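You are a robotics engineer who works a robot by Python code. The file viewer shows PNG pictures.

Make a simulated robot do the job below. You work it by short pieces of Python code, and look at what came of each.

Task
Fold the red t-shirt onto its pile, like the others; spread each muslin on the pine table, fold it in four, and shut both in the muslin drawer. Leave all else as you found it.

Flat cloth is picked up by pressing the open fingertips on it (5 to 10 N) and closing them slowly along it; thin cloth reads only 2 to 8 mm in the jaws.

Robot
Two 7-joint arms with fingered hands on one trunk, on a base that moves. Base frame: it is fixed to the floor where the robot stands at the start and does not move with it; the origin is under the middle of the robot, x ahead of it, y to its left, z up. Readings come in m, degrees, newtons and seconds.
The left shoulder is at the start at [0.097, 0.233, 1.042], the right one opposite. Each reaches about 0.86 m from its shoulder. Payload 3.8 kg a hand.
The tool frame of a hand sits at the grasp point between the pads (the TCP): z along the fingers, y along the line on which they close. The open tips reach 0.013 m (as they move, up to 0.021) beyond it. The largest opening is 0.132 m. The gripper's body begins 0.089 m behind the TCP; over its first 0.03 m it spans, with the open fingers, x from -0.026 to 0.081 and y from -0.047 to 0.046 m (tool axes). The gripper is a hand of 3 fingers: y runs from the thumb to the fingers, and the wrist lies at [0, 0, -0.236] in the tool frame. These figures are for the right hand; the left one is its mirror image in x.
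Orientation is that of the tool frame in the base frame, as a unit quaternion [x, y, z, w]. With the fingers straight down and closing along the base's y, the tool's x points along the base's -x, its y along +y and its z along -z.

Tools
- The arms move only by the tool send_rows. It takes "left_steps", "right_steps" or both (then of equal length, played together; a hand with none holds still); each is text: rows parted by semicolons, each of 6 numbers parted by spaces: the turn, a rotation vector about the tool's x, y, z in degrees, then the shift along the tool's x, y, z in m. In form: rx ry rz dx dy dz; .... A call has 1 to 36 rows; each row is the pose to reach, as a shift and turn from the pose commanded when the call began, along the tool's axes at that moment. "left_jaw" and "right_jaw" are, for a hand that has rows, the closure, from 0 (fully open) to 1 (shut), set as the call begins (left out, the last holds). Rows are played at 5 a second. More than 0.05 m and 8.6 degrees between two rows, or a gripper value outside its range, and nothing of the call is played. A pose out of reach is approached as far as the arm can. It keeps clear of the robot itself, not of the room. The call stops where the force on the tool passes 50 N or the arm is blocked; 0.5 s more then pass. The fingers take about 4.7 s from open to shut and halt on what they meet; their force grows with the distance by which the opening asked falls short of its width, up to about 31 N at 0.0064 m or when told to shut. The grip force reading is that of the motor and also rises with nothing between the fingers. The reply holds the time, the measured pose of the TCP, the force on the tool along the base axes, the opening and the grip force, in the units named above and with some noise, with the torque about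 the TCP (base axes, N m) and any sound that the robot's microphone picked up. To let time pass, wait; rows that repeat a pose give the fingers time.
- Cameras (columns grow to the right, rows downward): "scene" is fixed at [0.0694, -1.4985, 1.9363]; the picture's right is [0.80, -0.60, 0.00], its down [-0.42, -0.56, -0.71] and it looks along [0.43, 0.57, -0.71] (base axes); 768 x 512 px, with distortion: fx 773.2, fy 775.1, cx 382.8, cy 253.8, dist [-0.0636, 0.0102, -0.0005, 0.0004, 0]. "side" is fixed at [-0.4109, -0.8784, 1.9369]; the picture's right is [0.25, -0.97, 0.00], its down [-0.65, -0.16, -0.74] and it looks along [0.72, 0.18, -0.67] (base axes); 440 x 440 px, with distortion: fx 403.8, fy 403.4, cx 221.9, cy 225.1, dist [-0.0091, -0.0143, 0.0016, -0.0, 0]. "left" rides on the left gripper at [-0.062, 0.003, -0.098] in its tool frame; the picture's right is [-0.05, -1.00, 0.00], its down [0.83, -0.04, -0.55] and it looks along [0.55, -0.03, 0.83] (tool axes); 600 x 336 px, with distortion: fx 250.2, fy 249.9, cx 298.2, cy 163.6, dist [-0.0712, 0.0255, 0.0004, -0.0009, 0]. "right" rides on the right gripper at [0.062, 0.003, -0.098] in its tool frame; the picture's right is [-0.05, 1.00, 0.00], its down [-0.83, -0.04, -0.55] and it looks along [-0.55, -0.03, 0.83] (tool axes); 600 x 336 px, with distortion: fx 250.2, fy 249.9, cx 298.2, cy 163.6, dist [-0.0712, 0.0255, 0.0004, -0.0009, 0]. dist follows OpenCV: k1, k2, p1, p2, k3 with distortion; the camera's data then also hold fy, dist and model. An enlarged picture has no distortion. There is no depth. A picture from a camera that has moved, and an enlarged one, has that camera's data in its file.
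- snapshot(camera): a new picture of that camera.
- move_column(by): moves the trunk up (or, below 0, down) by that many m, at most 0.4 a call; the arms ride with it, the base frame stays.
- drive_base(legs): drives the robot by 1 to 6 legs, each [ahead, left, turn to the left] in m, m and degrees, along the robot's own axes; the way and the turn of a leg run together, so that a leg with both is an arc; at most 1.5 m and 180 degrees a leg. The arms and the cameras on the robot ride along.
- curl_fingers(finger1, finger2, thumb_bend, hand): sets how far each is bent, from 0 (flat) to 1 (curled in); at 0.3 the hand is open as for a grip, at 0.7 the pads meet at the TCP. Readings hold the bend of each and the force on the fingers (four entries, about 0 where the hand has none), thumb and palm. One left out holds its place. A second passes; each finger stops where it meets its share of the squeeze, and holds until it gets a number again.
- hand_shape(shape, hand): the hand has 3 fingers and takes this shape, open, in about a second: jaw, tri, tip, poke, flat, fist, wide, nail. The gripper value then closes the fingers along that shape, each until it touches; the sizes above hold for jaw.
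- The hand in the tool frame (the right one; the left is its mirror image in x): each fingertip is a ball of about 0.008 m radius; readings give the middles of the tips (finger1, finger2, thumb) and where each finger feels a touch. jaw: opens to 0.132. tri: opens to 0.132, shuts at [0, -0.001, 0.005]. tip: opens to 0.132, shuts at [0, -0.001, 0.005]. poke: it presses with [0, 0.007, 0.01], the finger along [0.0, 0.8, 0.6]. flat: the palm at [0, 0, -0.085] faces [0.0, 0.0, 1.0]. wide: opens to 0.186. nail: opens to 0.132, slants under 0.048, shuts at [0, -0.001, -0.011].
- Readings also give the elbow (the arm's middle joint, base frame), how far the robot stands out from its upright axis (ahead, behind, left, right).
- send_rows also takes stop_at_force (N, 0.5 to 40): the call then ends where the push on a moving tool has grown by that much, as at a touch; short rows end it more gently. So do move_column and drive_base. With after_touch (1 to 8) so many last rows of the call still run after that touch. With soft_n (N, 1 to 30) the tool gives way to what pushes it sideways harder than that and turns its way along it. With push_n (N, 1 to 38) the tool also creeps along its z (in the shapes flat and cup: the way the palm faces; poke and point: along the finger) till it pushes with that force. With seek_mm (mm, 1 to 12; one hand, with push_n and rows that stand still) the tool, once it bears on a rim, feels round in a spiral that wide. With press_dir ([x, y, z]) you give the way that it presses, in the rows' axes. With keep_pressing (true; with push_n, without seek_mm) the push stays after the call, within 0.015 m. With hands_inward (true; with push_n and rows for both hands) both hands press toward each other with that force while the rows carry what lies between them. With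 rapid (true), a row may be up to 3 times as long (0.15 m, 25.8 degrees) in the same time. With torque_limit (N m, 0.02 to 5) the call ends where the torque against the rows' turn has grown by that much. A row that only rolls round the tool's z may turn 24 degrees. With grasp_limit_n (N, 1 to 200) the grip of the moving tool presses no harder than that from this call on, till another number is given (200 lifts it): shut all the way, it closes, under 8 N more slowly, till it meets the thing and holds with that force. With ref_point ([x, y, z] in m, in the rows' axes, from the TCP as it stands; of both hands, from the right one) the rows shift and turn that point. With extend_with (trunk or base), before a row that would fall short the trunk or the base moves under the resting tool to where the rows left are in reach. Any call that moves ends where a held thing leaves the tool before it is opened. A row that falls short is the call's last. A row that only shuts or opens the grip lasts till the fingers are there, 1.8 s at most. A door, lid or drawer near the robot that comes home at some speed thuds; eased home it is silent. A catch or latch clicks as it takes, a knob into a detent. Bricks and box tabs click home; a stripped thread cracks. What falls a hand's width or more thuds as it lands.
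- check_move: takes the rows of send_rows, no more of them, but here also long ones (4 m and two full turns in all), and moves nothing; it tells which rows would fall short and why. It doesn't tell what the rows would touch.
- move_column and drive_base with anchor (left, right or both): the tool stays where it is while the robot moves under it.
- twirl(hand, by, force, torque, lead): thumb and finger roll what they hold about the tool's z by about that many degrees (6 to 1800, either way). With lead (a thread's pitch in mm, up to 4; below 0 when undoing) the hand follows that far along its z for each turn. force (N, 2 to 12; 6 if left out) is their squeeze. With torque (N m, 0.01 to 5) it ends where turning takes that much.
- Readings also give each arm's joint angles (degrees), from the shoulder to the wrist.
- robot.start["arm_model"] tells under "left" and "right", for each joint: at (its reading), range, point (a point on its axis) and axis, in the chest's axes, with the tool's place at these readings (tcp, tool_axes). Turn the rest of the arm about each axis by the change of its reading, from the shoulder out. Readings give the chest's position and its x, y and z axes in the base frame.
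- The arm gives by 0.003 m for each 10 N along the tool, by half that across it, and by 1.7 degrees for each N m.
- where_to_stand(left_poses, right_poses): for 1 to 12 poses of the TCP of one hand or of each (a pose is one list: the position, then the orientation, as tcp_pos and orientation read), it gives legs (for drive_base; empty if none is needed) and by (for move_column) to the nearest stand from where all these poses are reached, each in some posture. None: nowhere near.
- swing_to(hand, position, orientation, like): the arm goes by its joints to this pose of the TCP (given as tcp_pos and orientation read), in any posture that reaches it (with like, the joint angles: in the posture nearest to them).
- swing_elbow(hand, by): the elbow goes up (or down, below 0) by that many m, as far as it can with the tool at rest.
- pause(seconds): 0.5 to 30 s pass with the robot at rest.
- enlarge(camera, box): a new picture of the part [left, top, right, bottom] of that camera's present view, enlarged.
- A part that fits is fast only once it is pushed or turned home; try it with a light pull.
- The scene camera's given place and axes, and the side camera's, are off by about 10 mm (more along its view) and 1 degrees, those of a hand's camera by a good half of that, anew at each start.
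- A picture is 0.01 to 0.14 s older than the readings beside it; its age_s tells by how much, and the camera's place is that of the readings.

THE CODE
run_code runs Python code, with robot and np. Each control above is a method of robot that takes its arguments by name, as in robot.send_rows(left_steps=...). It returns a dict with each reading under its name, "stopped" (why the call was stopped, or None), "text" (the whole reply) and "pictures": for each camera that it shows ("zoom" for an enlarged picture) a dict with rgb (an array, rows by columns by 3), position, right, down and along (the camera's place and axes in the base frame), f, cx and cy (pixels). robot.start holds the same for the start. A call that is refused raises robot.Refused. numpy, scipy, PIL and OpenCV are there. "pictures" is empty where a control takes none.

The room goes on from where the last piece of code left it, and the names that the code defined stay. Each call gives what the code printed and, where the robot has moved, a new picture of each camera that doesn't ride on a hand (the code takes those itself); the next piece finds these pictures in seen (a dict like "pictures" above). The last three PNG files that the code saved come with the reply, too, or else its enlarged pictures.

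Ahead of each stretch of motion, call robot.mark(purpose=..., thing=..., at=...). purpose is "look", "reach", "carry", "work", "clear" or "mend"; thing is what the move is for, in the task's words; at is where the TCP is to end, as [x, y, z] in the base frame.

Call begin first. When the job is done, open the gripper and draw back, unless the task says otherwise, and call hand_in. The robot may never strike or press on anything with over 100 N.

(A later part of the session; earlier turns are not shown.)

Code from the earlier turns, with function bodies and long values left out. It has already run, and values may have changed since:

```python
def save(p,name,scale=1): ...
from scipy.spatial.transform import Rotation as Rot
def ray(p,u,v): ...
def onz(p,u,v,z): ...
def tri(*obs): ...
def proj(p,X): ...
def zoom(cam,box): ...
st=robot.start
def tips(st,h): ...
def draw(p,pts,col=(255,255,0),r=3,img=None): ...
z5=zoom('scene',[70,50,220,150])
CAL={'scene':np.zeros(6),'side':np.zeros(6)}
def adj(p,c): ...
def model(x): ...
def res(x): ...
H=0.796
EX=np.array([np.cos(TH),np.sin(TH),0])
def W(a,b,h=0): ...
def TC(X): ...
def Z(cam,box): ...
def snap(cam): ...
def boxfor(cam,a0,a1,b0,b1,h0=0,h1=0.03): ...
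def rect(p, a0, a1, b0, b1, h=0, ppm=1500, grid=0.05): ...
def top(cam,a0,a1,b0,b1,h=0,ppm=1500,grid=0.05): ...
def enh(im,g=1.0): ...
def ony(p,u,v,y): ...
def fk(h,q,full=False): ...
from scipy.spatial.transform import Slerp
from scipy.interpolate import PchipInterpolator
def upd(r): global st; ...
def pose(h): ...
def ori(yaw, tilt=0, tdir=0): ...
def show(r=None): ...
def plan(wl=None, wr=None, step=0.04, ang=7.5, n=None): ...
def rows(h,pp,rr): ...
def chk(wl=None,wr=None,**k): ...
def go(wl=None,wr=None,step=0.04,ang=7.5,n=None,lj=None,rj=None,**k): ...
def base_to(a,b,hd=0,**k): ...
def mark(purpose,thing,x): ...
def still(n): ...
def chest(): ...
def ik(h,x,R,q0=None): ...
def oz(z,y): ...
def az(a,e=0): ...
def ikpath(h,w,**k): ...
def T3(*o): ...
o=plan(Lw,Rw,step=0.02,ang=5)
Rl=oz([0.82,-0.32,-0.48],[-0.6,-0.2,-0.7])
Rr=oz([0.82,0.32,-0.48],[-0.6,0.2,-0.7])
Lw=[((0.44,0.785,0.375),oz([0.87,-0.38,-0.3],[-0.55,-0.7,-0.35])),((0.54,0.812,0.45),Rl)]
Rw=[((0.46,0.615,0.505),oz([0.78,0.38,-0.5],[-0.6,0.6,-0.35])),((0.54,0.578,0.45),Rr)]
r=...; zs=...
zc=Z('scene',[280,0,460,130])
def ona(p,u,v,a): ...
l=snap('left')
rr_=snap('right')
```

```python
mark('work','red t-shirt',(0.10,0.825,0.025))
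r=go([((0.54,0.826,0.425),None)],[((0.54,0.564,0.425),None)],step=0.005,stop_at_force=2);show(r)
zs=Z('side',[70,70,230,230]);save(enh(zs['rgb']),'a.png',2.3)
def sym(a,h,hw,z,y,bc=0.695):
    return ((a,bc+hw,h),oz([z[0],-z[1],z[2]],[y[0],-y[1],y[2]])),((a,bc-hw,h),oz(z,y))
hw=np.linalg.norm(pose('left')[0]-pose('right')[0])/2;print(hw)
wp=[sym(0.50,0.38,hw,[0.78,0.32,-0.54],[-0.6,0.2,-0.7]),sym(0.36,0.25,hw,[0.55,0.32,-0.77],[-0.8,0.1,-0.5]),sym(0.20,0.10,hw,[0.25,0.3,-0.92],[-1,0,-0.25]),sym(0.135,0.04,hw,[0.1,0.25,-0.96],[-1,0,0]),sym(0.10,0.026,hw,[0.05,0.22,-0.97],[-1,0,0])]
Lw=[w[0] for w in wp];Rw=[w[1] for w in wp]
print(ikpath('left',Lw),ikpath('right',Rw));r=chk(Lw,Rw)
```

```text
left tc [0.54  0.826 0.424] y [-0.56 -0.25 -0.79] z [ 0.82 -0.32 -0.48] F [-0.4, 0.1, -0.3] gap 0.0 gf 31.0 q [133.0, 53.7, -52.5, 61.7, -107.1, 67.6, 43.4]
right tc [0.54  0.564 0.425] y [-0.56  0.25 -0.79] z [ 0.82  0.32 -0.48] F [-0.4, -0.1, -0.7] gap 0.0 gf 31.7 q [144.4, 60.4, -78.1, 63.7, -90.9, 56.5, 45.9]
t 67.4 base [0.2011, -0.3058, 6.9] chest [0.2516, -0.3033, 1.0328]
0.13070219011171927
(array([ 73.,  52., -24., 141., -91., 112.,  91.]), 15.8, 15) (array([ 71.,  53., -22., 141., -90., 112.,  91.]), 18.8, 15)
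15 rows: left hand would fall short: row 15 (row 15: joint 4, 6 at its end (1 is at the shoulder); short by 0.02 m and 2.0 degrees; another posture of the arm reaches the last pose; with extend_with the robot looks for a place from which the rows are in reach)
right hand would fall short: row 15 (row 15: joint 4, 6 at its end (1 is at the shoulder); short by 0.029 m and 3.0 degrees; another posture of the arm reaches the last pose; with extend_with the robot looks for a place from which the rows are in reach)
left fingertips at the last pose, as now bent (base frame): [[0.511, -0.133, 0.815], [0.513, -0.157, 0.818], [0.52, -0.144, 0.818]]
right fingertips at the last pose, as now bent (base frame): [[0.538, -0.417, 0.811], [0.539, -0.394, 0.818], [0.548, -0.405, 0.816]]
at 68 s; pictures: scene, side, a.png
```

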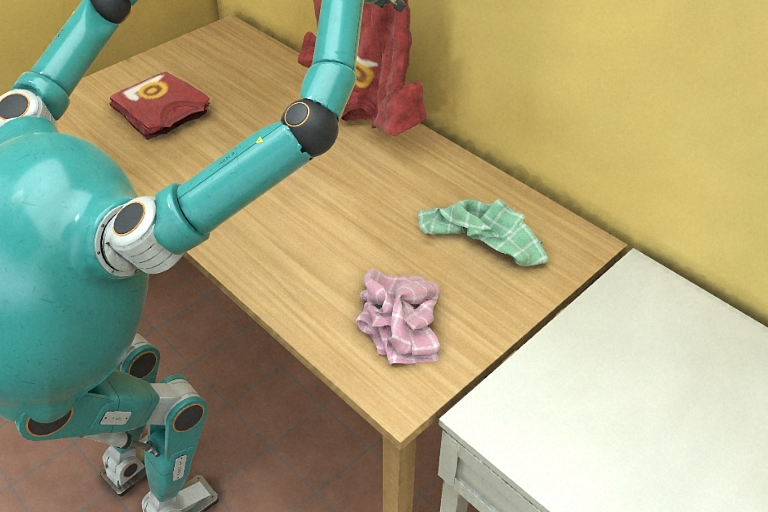

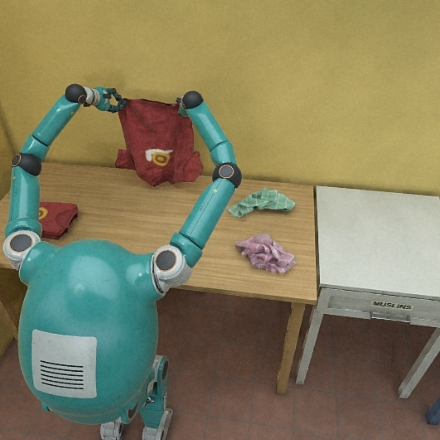

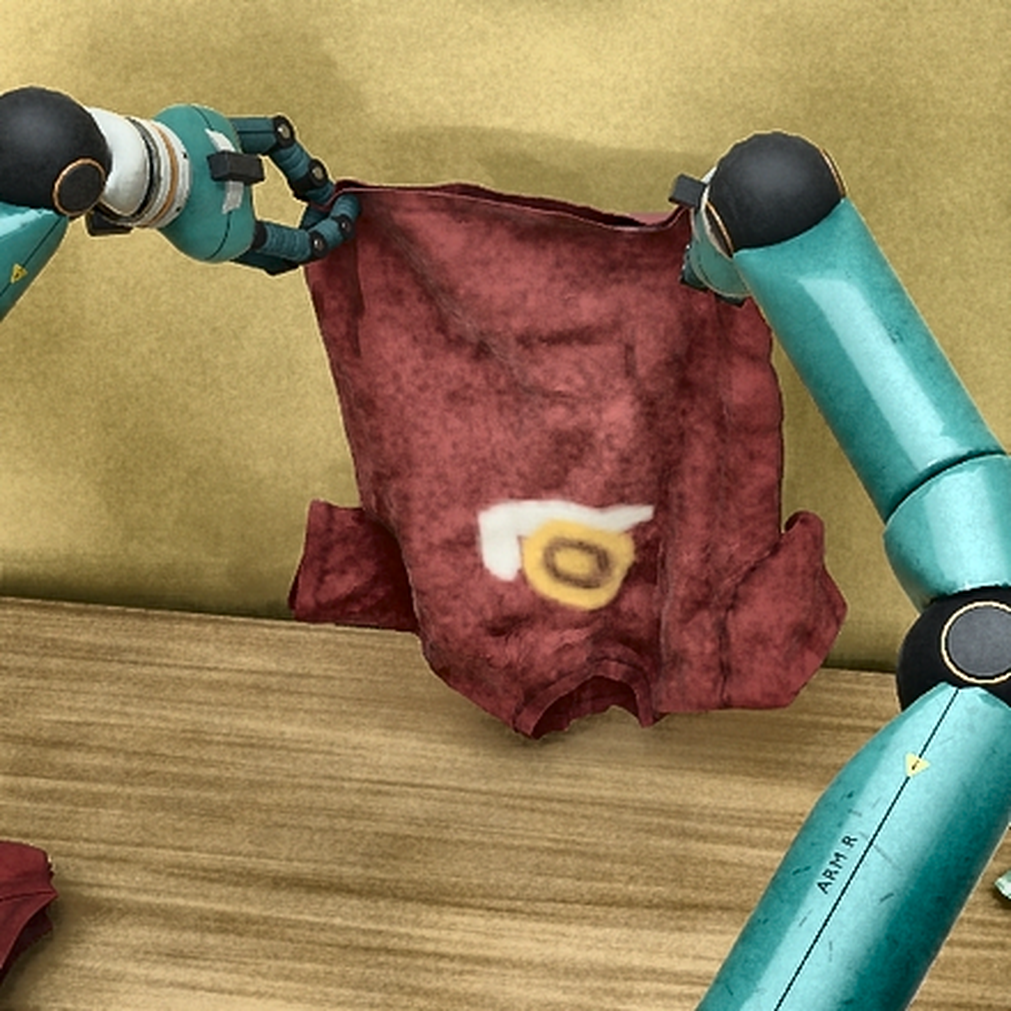

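```python
for ze in([0.0,0.4,-0.92],[-0.1,0.35,-0.93],[-0.15,0.25,-0.96],[-0.1,0.45,-0.89]):
    wp=[sym(0.50,0.38,hw,[0.76,0.34,-0.55],[-0.6,0.2,-0.7]),sym(0.36,0.25,hw,[0.45,0.36,-0.8],[-0.8,0.1,-0.5]),sym(0.21,0.11,hw,[0.12,0.36,-0.92],[-1,0,-0.15]),sym(0.145,0.045,hw,ze,[-1,0,0]),sym(0.11,0.028,hw,ze,[-1,0,0])]
    Lw=[w[0] for w in wp];Rw=[w[1] for w in wp]
    print(ze);r=chk(Lw,Rw)
```

```text
[0.0, 0.4, -0.92]
15 rows: every row is in reach
left fingertips at the last pose, as now bent (base frame): [[0.521, -0.133, 0.815], [0.523, -0.156, 0.823], [0.529, -0.143, 0.82]]
right fingertips at the last pose, as now bent (base frame): [[0.548, -0.415, 0.812], [0.548, -0.393, 0.823], [0.557, -0.403, 0.818]]
[-0.1, 0.35, -0.93]
15 rows: every row is in reach
left fingertips at the last pose, as now bent (base frame): [[0.521, -0.133, 0.816], [0.522, -0.156, 0.823], [0.529, -0.143, 0.82]]
right fingertips at the last pose, as now bent (base frame): [[0.547, -0.415, 0.813], [0.548, -0.393, 0.823], [0.557, -0.403, 0.818]]
[-0.15, 0.25, -0.96]
15 rows: every row is in reach
left fingertips at the last pose, as now bent (base frame): [[0.521, -0.132, 0.817], [0.522, -0.156, 0.822], [0.529, -0.143, 0.819]]
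right fingertips at the last pose, as now bent (base frame): [[0.547, -0.417, 0.814], [0.548, -0.393, 0.822], [0.557, -0.404, 0.817]]
[-0.1, 0.45, -0.89]
15 rows: every row is in reach
left fingertips at the last pose, as now bent (base frame): [[0.521, -0.134, 0.815], [0.522, -0.156, 0.824], [0.529, -0.144, 0.82]]
right fingertips at the last pose, as now bent (base frame): [[0.547, -0.414, 0.812], [0.548, -0.393, 0.824], [0.557, -0.403, 0.818]]
at 68 s; pictures: scene, side
```

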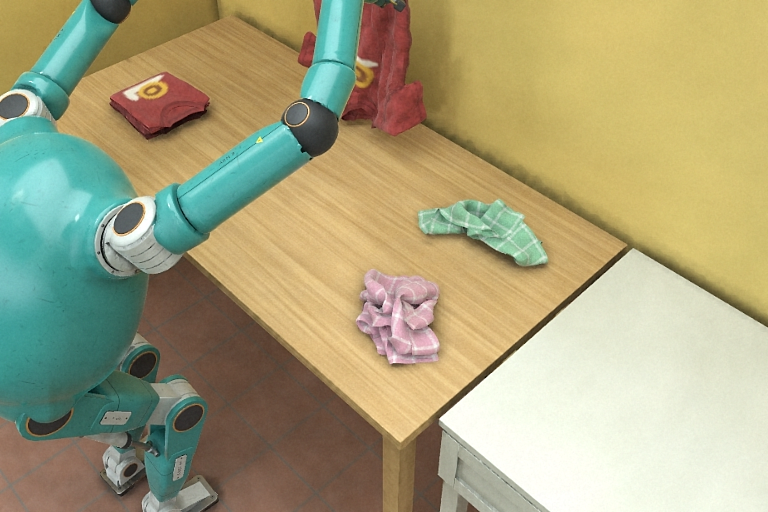

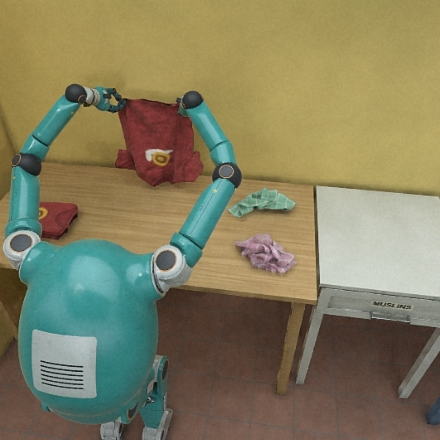

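```python
ze=[-0.05,0.35,-0.93]
wp=[sym(0.495,0.39,hw,[0.76,0.34,-0.55],[-0.6,0.2,-0.7]),sym(0.36,0.26,hw,[0.45,0.36,-0.8],[-0.8,0.1,-0.5]),sym(0.215,0.115,hw,[0.12,0.36,-0.92],[-1,0,-0.15]),sym(0.15,0.048,hw,ze,[-1,0,0]),sym(0.11,0.031,hw,ze,[-1,0,0])]
Lw=[w[0] for w in wp];Rw=[w[1] for w in wp]
mark('work','red t-shirt',Lw[-1][0])
r=go(Lw,Rw,step=0.024,ang=6);show(r)
zs=Z('side',[80,150,220,290]);save(enh(zs['rgb']),'a.png',2.3)
l=snap('left');rr_=snap('right');save(np.vstack([l['rgb'],rr_['rgb']]),'b.png',1.5)
save(top('side',0.0,0.68,0.35,1.05,0.005,1400),'c.png')
```

```text
left tc [0.11  0.826 0.031] y [-1.    0.02  0.05] z [-0.05 -0.35 -0.93] F [0.2, 0.1, 0.3] gap 0.0 gf 30.8 q [94.8, 83.4, -56.8, 141.7, -79.1, 69.5, 79.5]
right tc [0.11  0.562 0.03 ] y [-1.   -0.02  0.04] z [-0.05  0.35 -0.94] F [-0.3, 0.1, -0.2] gap 0.0 gf 31.3 q [121.2, 89.7, -89.3, 143.6, -77.4, 56.9, 76.1]
t 73.4 base [0.2011, -0.3058, 6.9] chest [0.2519, -0.3031, 1.0319]
at 73 s; pictures: scene, side, a.png, b.png, c.png
```

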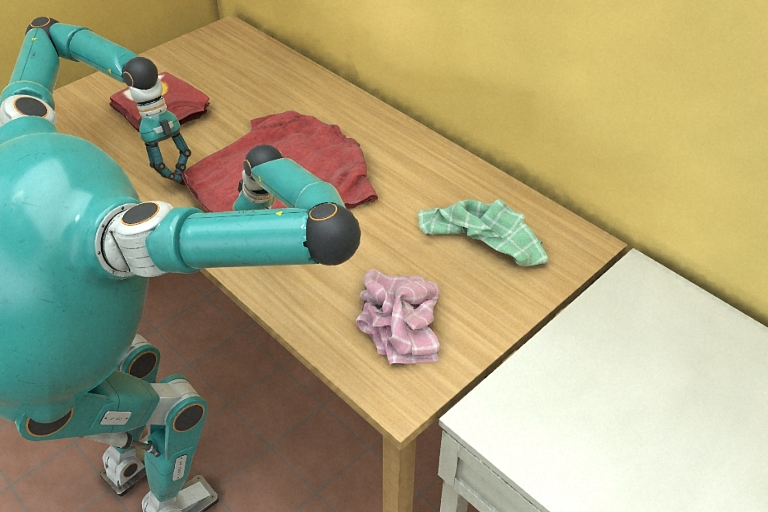

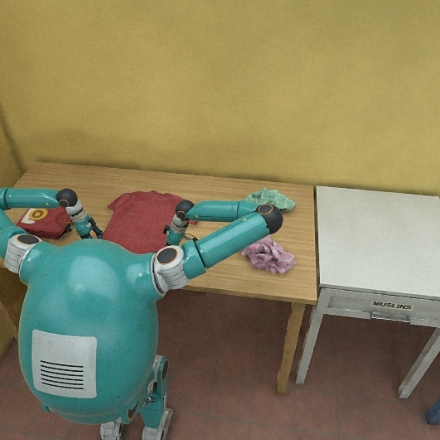

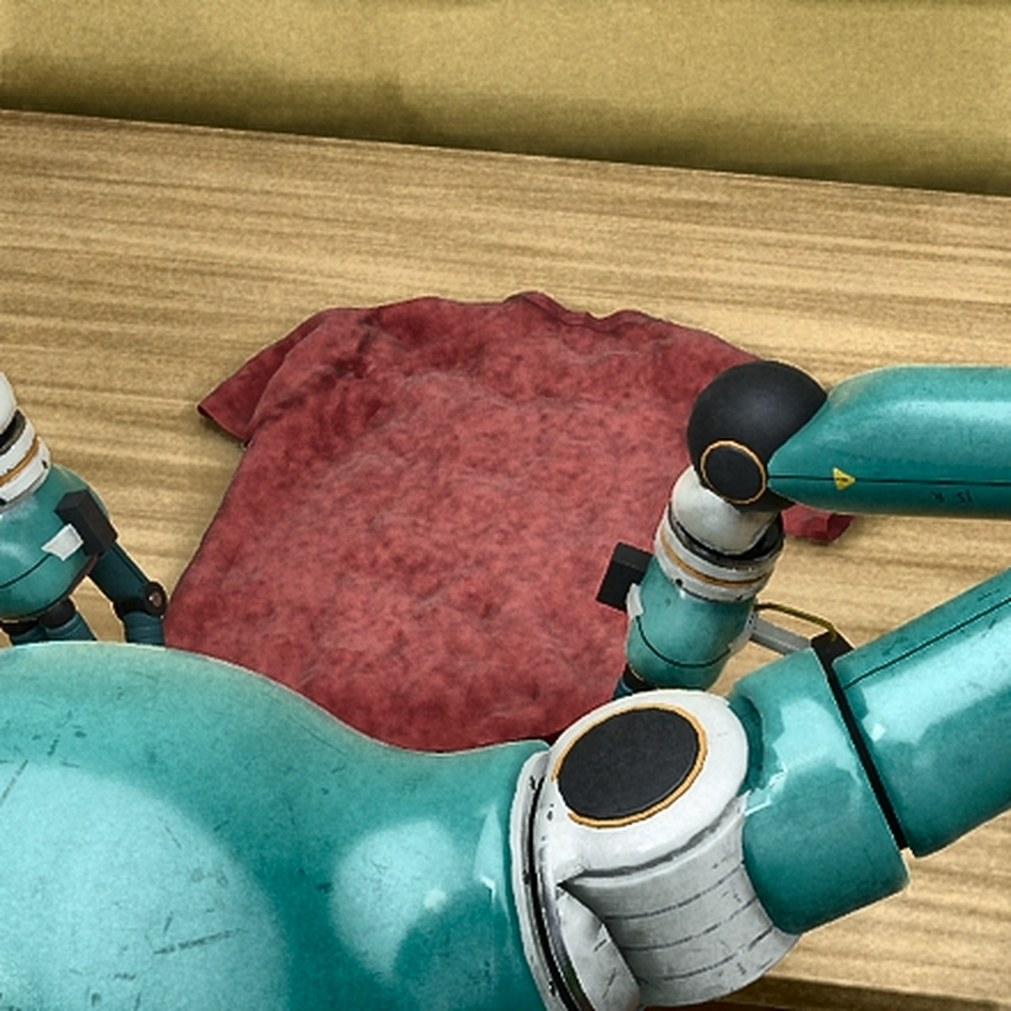

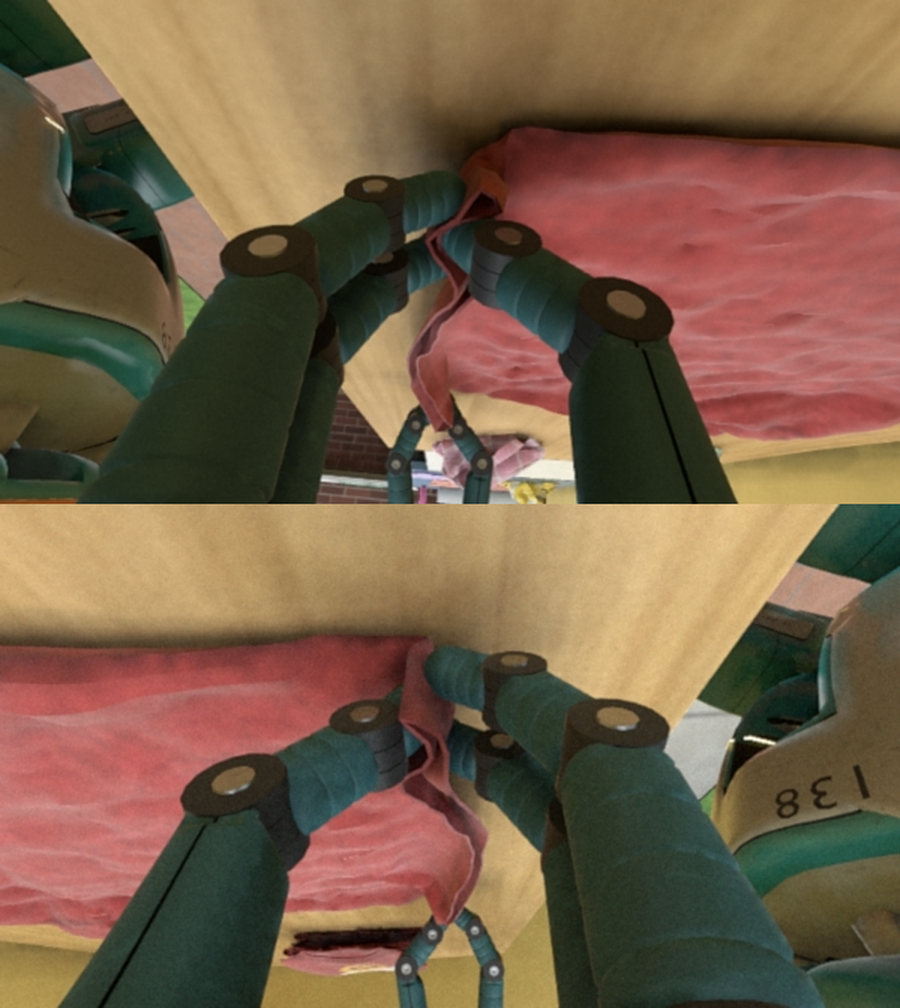

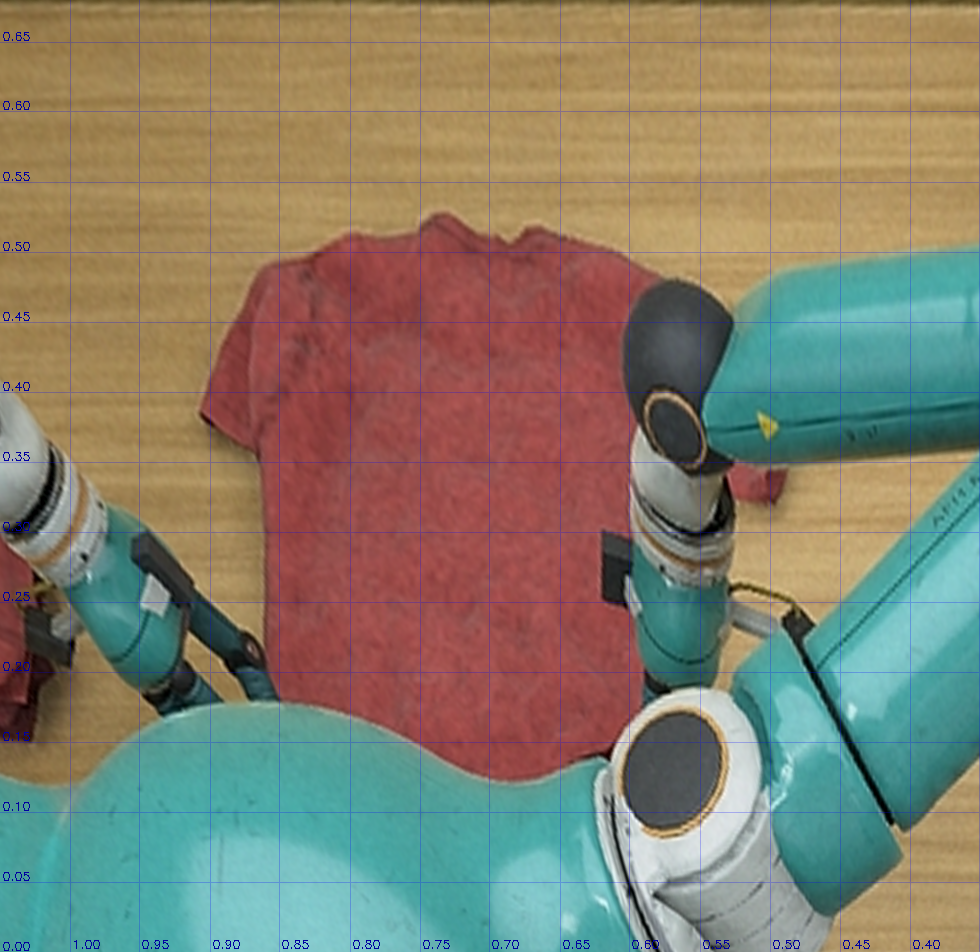

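```python
save(enh(top('scene',0.0,0.62,0.40,1.0,0.005,1600)),'a.png')
zc=Z('scene',[220,95,400,215]);save(enh(zc['rgb']),'b.png',1.6)
Pp=adj(z5,CAL['scene'])
for n,uv,hh in[('top near shoulder',(412,398),0.03),('top far shoulder',(713,255),0.028),('fold near',(207,245),0.028),('fold far',(495,117),0.028),('collar near',(514,395),0.03),('collar far',(684,315),0.03),('hem near',(420,427),0.018),('hem far',(716,275),0.018),('bottom near',(402,459),0.004)]:
    print(n,TC(onz(Pp,*uv,H+hh)))
```

```text
top near shoulder [0.1665 1.031  0.03  ]
top far shoulder [0.3452 1.0339 0.028 ]
fold near [0.1649 1.223  0.028 ]
fold far [0.3382 1.2245 0.028 ]
collar near [0.2035 0.9984 0.03  ]
collar far [0.3022 0.9971 0.03  ]
hem near [0.1635 1.0239 0.018 ]
hem far [0.3433 1.0314 0.018 ]
bottom near [0.1513 1.026  0.004 ]
at 73 s; pictures: a.png, b.png
```

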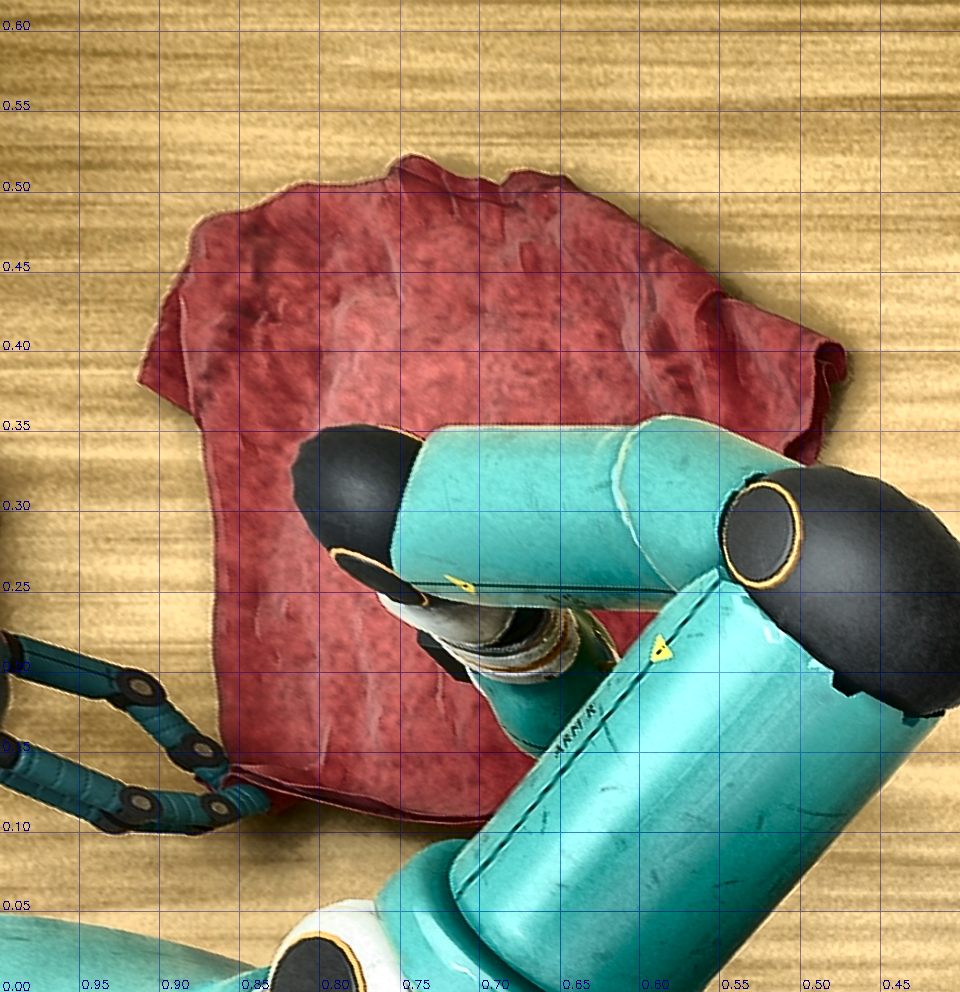

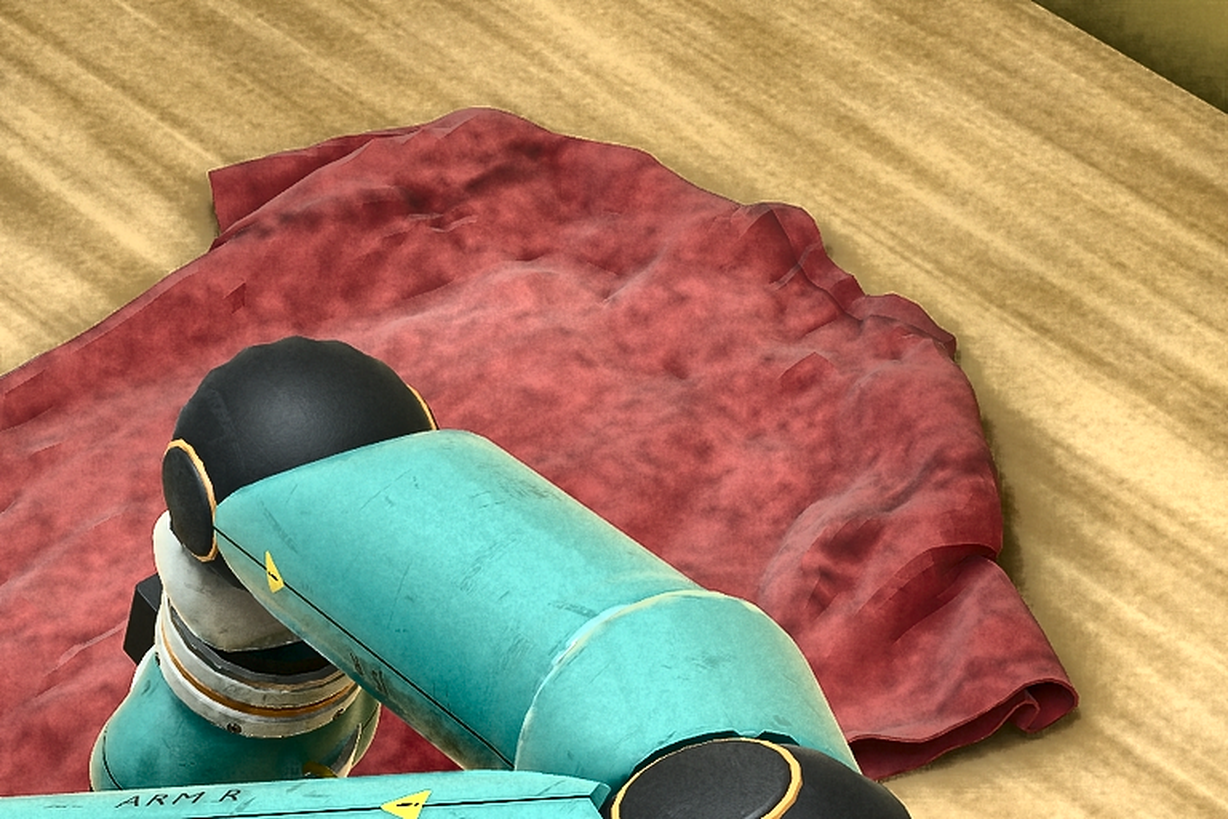

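```python
Lw=[((0.105,0.832,0.065),None),((0.25,0.88,0.12),ori(135,8,-60)),((0.395,0.895,0.09),ori(90,8,0))]
Rw=[((0.105,0.556,0.065),None),((0.115,0.66,0.12),ori(135,15,90)),((0.12,0.828,0.09),ori(90))]
print(ikpath('left',Lw),ikpath('right',Rw));r=chk(Lw,Rw)
if 'every row' in r['text']:
    mark('clear','red t-shirt',Lw[0][0])
    r=upd(robot.send_rows(left_steps=still(5),right_steps=still(5),left_jaw=0.75,right_jaw=0.75))
    mark('reach','red t-shirt',Lw[-1][0])
    r=go(Lw,Rw,step=0.025,ang=7);show(r)
    l=snap('left');rr_=snap('right');save(np.vstack([l['rgb'],rr_['rgb']]),'b.png',1.7)
    save(top('side',0.0,0.68,0.35,1.05,0.005,1400),'c.png')
```

```text
(array([ 105.,   55.,  -48.,   83., -103.,  104.,  -44.]), 0.2, 14) (array([ 167.,   20., -114.,   96.,  -36.,   57.,  169.]), 11.7, 14)
14 rows: every row is in reach
left fingertips at the last pose, as now bent (base frame): [[0.812, -0.039, 0.885], [0.789, -0.042, 0.879], [0.801, -0.049, 0.883]]
right fingertips at the last pose, as now bent (base frame): [[0.522, -0.134, 0.879], [0.546, -0.135, 0.881], [0.535, -0.144, 0.881]]
left tc [0.395 0.895 0.091] y [-0.    1.    0.01] z [ 0.14  0.01 -0.99] F [-0.2, 0.3, 0.2] gap 0.0332 gf 0.1 q [112.1, 59.8, -61.1, 83.1, -94.7, 96.6, -42.5]
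right tc [0.122 0.828 0.089] y [ 0.    1.   -0.01] z [-0.01 -0.01 -1.  ] F [-0.1, -0.2, -0.2] gap 0.0341 gf 0.1 q [169.6, 19.1, -114.8, 97.9, -36.4, 55.2, 172.5]
t 79.1 base [0.2011, -0.3059, 6.9] chest [0.2515, -0.3033, 1.0316]
at 79 s; pictures: scene, side, b.png, c.png
```

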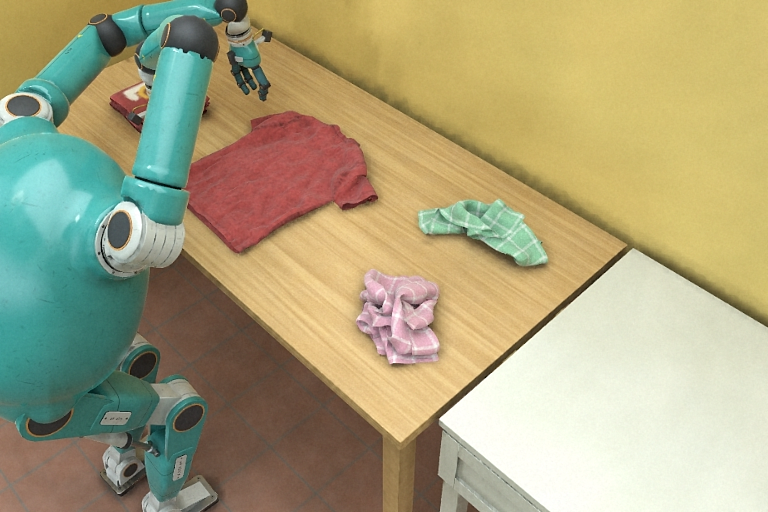

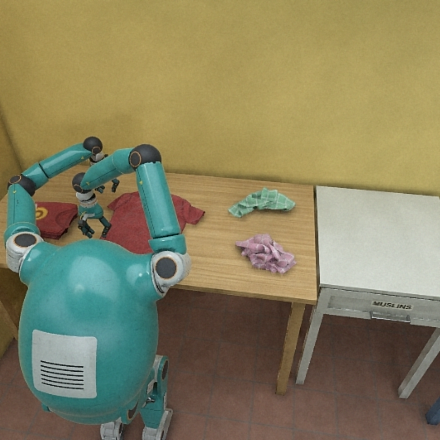

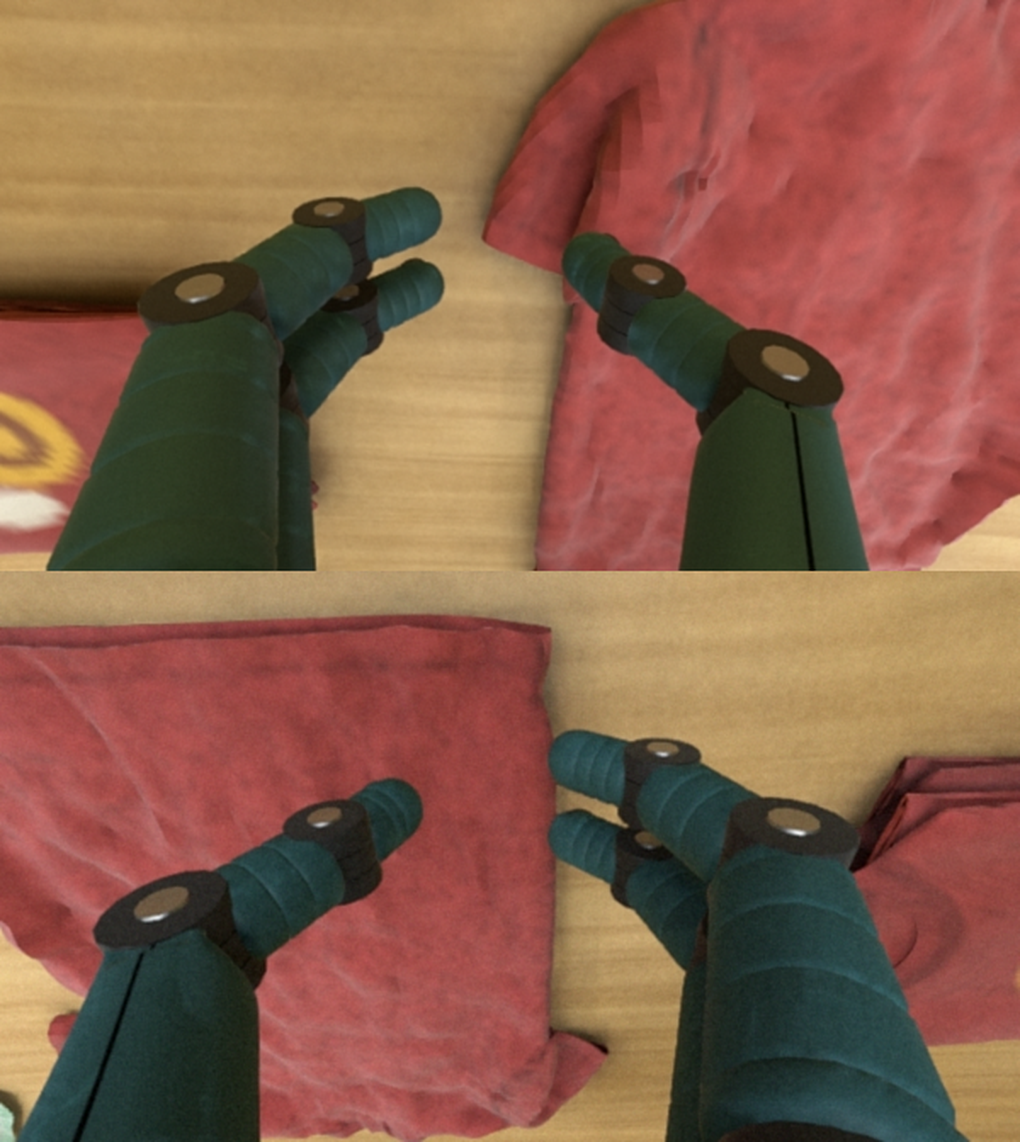

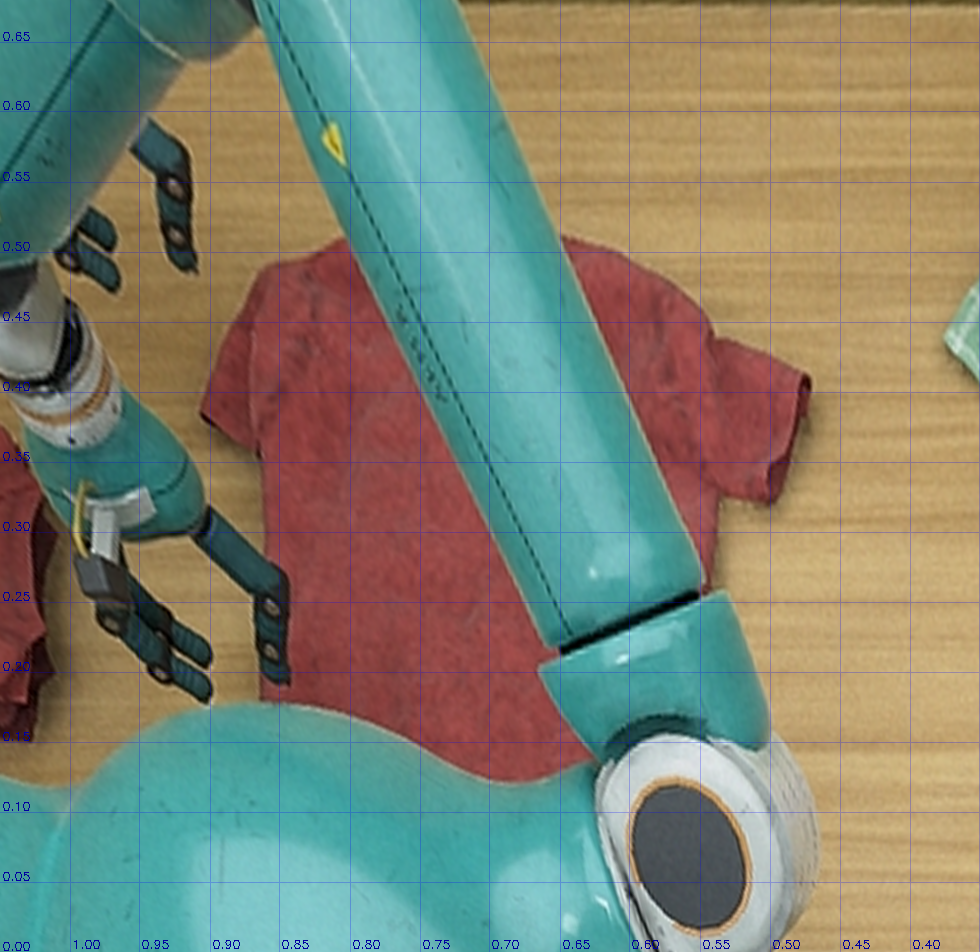

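```python
save(enh(top('scene',0.05,0.58,0.42,0.98,0.004,1700)),'a.png')
save(np.hstack([enh(rect(l,0.28,0.52,0.76,0.98,0.006,2500,0.02)),enh(rect(rr_,0.04,0.28,0.72,0.94,0.004,2500,0.02))]),'b.png')
zl=zoom('left',[260,0,440,190]);save(enh(zl['rgb']),'c.png',2)
```

```text
at 79 s; pictures: a.png, b.png, c.png
```

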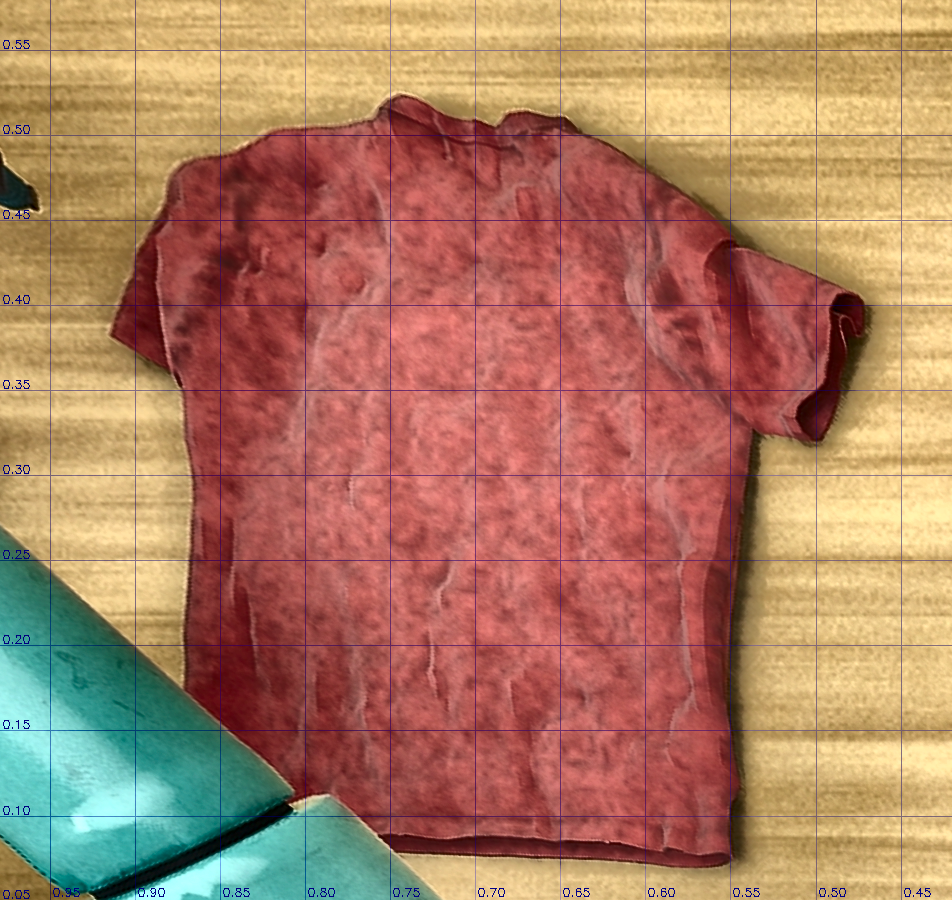

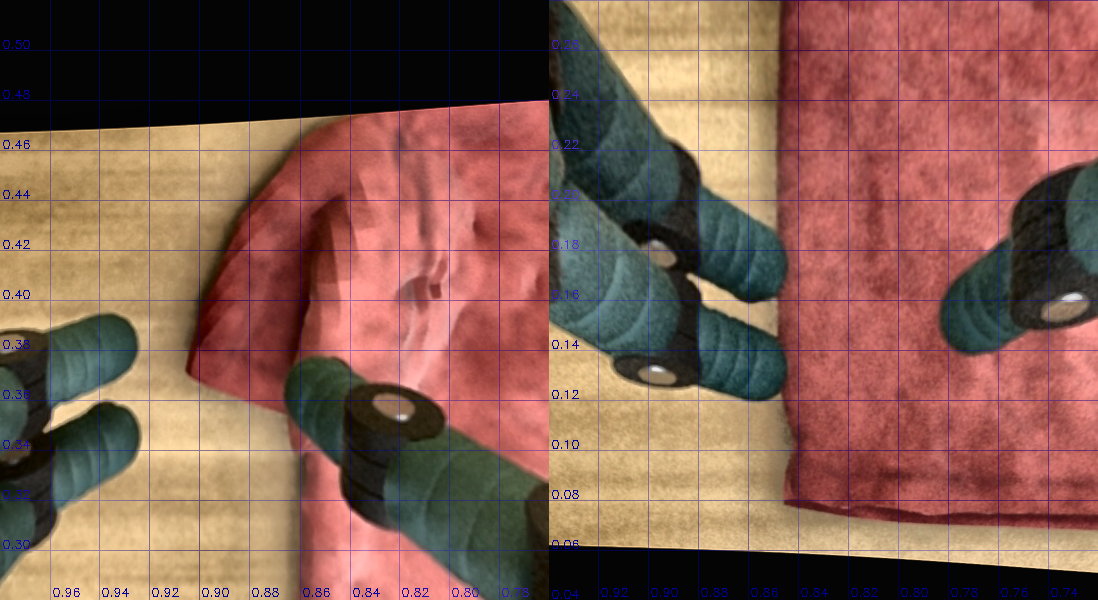

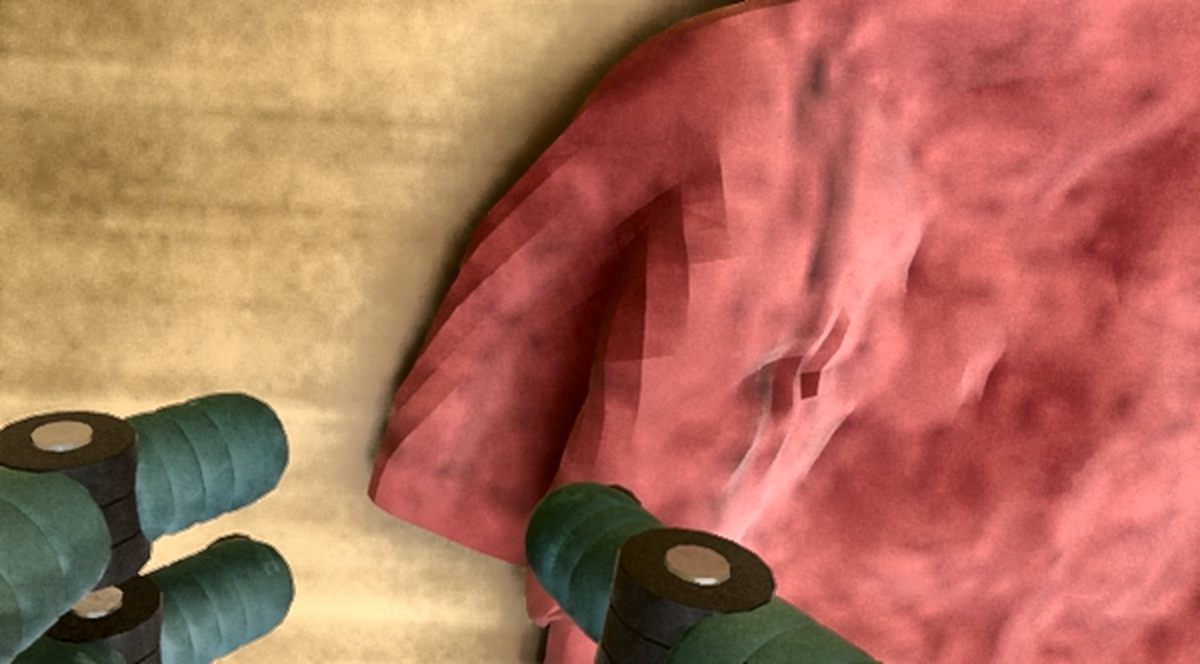

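```python
Lg=(0.392,0.899);Rg_=(0.108,0.848)
for yr in(90,100,110):
    Lw=[((*Lg,0.02),ori(90,0,0)),((0.40,0.89,0.08),None),((0.40,0.80,0.13),ori(90,8,60)),((0.40,0.72,0.095),ori(90,15,80)),((0.40,0.68,0.035),ori(90,20,80))]
    Rw=[((*Rg_,0.02),ori(yr)),((0.108,0.83,0.045),None),((0.108,0.795,0.058),ori(yr,12,90)),((0.108,0.768,0.045),ori(yr,22,90)),((0.108,0.755,0.03),ori(yr,30,90))]
    r=chk(Lw,Rw)
```

```text
13 rows: right hand would fall short: row 4, 5, 6, 7, 8, 9, 10, 11, 12 (row 4: joint 1, 7 at its end (1 is at the shoulder); short by 0.011 m and 1.0 degrees; another posture of the arm reaches the last pose; with extend_with the robot looks for a place from which the rows are in reach)
left fingertips at the last pose, as now bent (base frame): [[0.838, -0.23, 0.836], [0.814, -0.232, 0.835], [0.832, -0.279, 0.819]]
right fingertips at the last pose, as now bent (base frame): [[0.514, -0.191, 0.834], [0.538, -0.189, 0.834], [0.531, -0.234, 0.809]]
13 rows: right hand would fall short: row 13 (row 13: joint 1, 7 at its end (1 is at the shoulder); short by 0.009 m and 4.0 degrees; another posture of the arm reaches the last pose; with extend_with the robot looks for a place from which the rows are in reach)
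left fingertips at the last pose, as now bent (base frame): [[0.838, -0.23, 0.836], [0.814, -0.232, 0.835], [0.832, -0.279, 0.819]]
right fingertips at the last pose, as now bent (base frame): [[0.51, -0.194, 0.833], [0.534, -0.188, 0.835], [0.536, -0.234, 0.809]]
11 rows: right hand would fall short: row 11 (row 11: joint 1, 7 at its end (1 is at the shoulder); short by 0.006 m and 2.0 degrees; another posture of the arm reaches the last pose; with extend_with the robot looks for a place from which the rows are in reach)
left fingertips at the last pose, as now bent (base frame): [[0.838, -0.23, 0.836], [0.814, -0.232, 0.835], [0.832, -0.279, 0.819]]
right fingertips at the last pose, as now bent (base frame): [[0.507, -0.197, 0.831], [0.529, -0.188, 0.835], [0.54, -0.232, 0.81]]
at 79 s; pictures: scene, side
```

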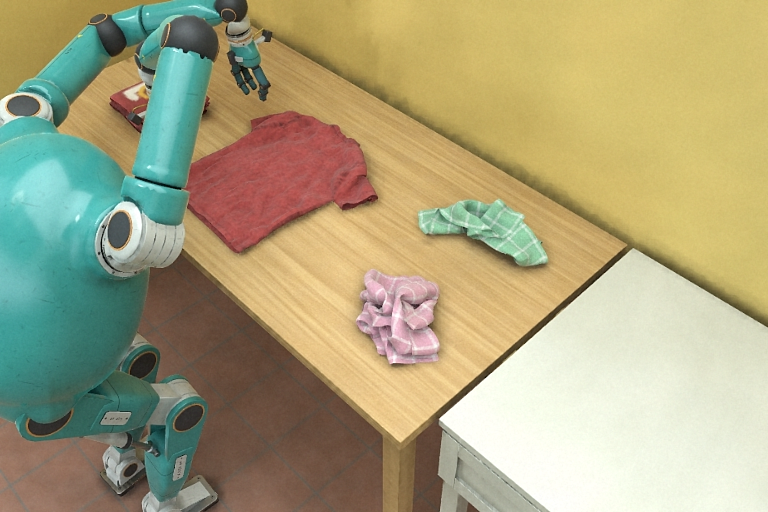

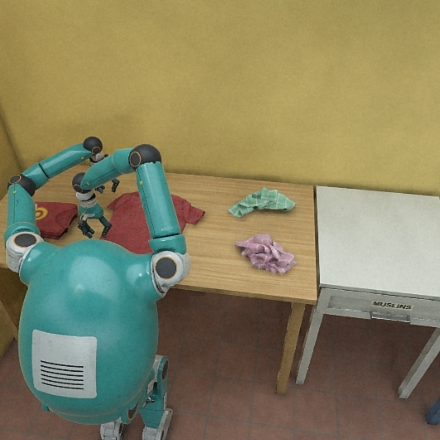

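```python
def plan(wl=None,wr=None,step=0.04,ang=7.5,n=None):
    hs=[(h,w) for h,w in(('left',wl),('right',wr)) if w]
    K=len(hs[0][1]);Ps={};Rs={};seg=np.zeros(K);lim=8.4 if ang<=8.4 else 25
    for h,w in hs:
        P,R=pose(h);ps=[P];rs=[R]
        for x,rr in w: ps.append(ps[-1] if x is None else W(*x));rs.append(rs[-1] if rr is None else rr)
        Ps[h]=np.array(ps);Rs[h]=Rot.concatenate(rs)
        for i in range(K): seg[i]=max(seg[i],np.linalg.norm(ps[i+1]-ps[i])/step,np.degrees((rs[i].inv()*rs[i+1]).magnitude())/ang,0.3)
    s=np.r_[0,np.cumsum(seg)];N=n or int(np.ceil(s[-1]))
    while True:
        tt=np.linspace(0,s[-1],N+1);out={};ok=True
        for h,w in hs:
            pp=PchipInterpolator(s,Ps[h])(tt);rr=Slerp(s,Rs[h])(np.clip(tt,0,s[-1]))
            if np.linalg.norm(np.diff(pp,axis=0),axis=1).max()>0.049 or np.degrees((rr[:-1].inv()*rr[1:]).magnitude()).max()>lim: ok=False
            out[h]=(pp[1:],rr[1:])
        if ok: return out
        N+=1
def chk(wl=None,wr=None,**k):
    o=plan(wl,wr,**k);N=len(next(iter(o.values()))[0]);idx=np.unique(np.linspace(0,N-1,min(N,36)).round().astype(int))
    r=robot.check_move(**{h+'_steps':rows(h,o[h][0][idx],o[h][1][idx]) for h in o});print(N,'rows:','\n'.join(x for x in r['text'].split('\n') if 'fingertips at' not in x));return 'every row is in reach' in r['text'] and 'short' not in r['text']
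Lg=(0.392,0.899);Rg_=(0.106,0.846)
Lw=[((0.393,0.897,0.07),ori(90,4,0)),((*Lg,0.045),ori(90))]
Rw=[((0.114,0.837,0.07),ori(180)),((*Rg_,0.045),ori(268))]
Lf=[((*Lg,0.02),None),((0.40,0.89,0.08),None),((0.40,0.80,0.13),ori(90,8,60)),((0.40,0.72,0.095),ori(90,15,80)),((0.40,0.68,0.035),ori(90,20,80))]
Rf=[((*Rg_,0.02),None),((0.108,0.83,0.045),None),((0.108,0.795,0.058),ori(270,12,90)),((0.108,0.768,0.045),ori(270,22,90)),((0.108,0.755,0.03),ori(270,30,90))]
if chk(Lw+Lf,Rw+Rf):
    mark('reach','red t-shirt',(*Lg,0.02))
    r=go(Lw,Rw,step=0.02,ang=14,rapid=True,rj=0.78);show(r)
    l=snap('left');rr_=snap('right')
    def land(h,hh=0.005): return [[t[0],t[1],H+hh] for t in tips(st,h)]
    save(np.vstack([draw(l,land('left')),draw(rr_,land('right'))]),'b.png',1.7)
```

```text
33 rows: left hand would fall short: row 32, 33 (row 32: the arm would meet the other arm; short by 0.037 m and 3.0 degrees; the last pose is in reach with the trunk moved by -0.1 m; with extend_with the robot looks for a place from which the rows are in reach)
right hand would fall short: row 29, 30, 31, 32, 33 (row 29: joint 1, 7 at its end (1 is at the shoulder); short by 0.007 m and 175.0 degrees; another posture of the arm reaches the last pose; with extend_with the robot looks for a place from which the rows are in reach)
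at 79 s; pictures: scene, side
```

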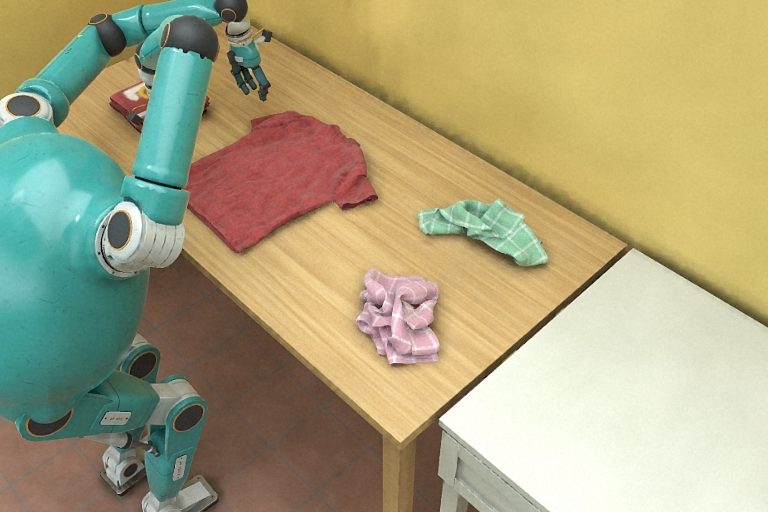

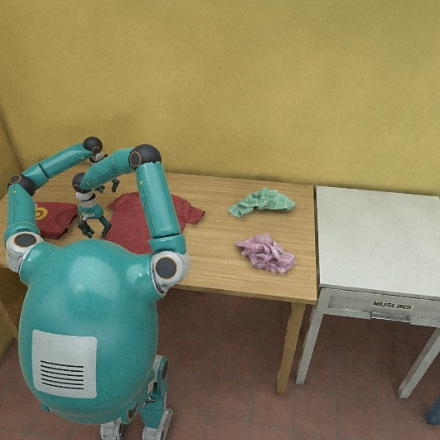

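```python
def land(h,hh=0.005): return [[t[0],t[1],H+hh] for t in tips(st,h)]
Rw=[((0.114,0.837,0.07),ori(180)),((*Rg_,0.045),ori(266))]
if chk(Lw,Rw):
    mark('reach','red t-shirt',(*Lg,0.02))
    r=go(Lw,Rw,step=0.02,ang=14,rapid=True,rj=0.78);show(r)
    l=snap('left');rr_=snap('right')
    save(np.vstack([draw(l,land('left')),draw(rr_,land('right'))]),'b.png',1.7)
    chk(Lf,Rf)
```

```text
24 rows: every row is in reach
left tc [0.392 0.899 0.044] y [-0.    1.   -0.01] z [ 0.   -0.01 -1.  ] F [0.0, 0.2, 0.2] gap 0.0332 gf 0.0 q [109.0, 56.0, -62.7, 74.9, -92.1, 97.3, -47.3]
right tc [0.104 0.846 0.045] y [-0.06 -1.    0.  ] z [ 0.01 -0.   -1.  ] F [0.0, 0.1, -0.2] gap 0.029 gf 0.1 q [138.8, 18.8, -85.7, 99.0, -74.7, 77.3, 21.9]
t 82.2 base [0.2011, -0.3058, 6.9] chest [0.2514, -0.3032, 1.0327]
9 rows: every row is in reach
at 82 s; pictures: scene, side, b.png
```

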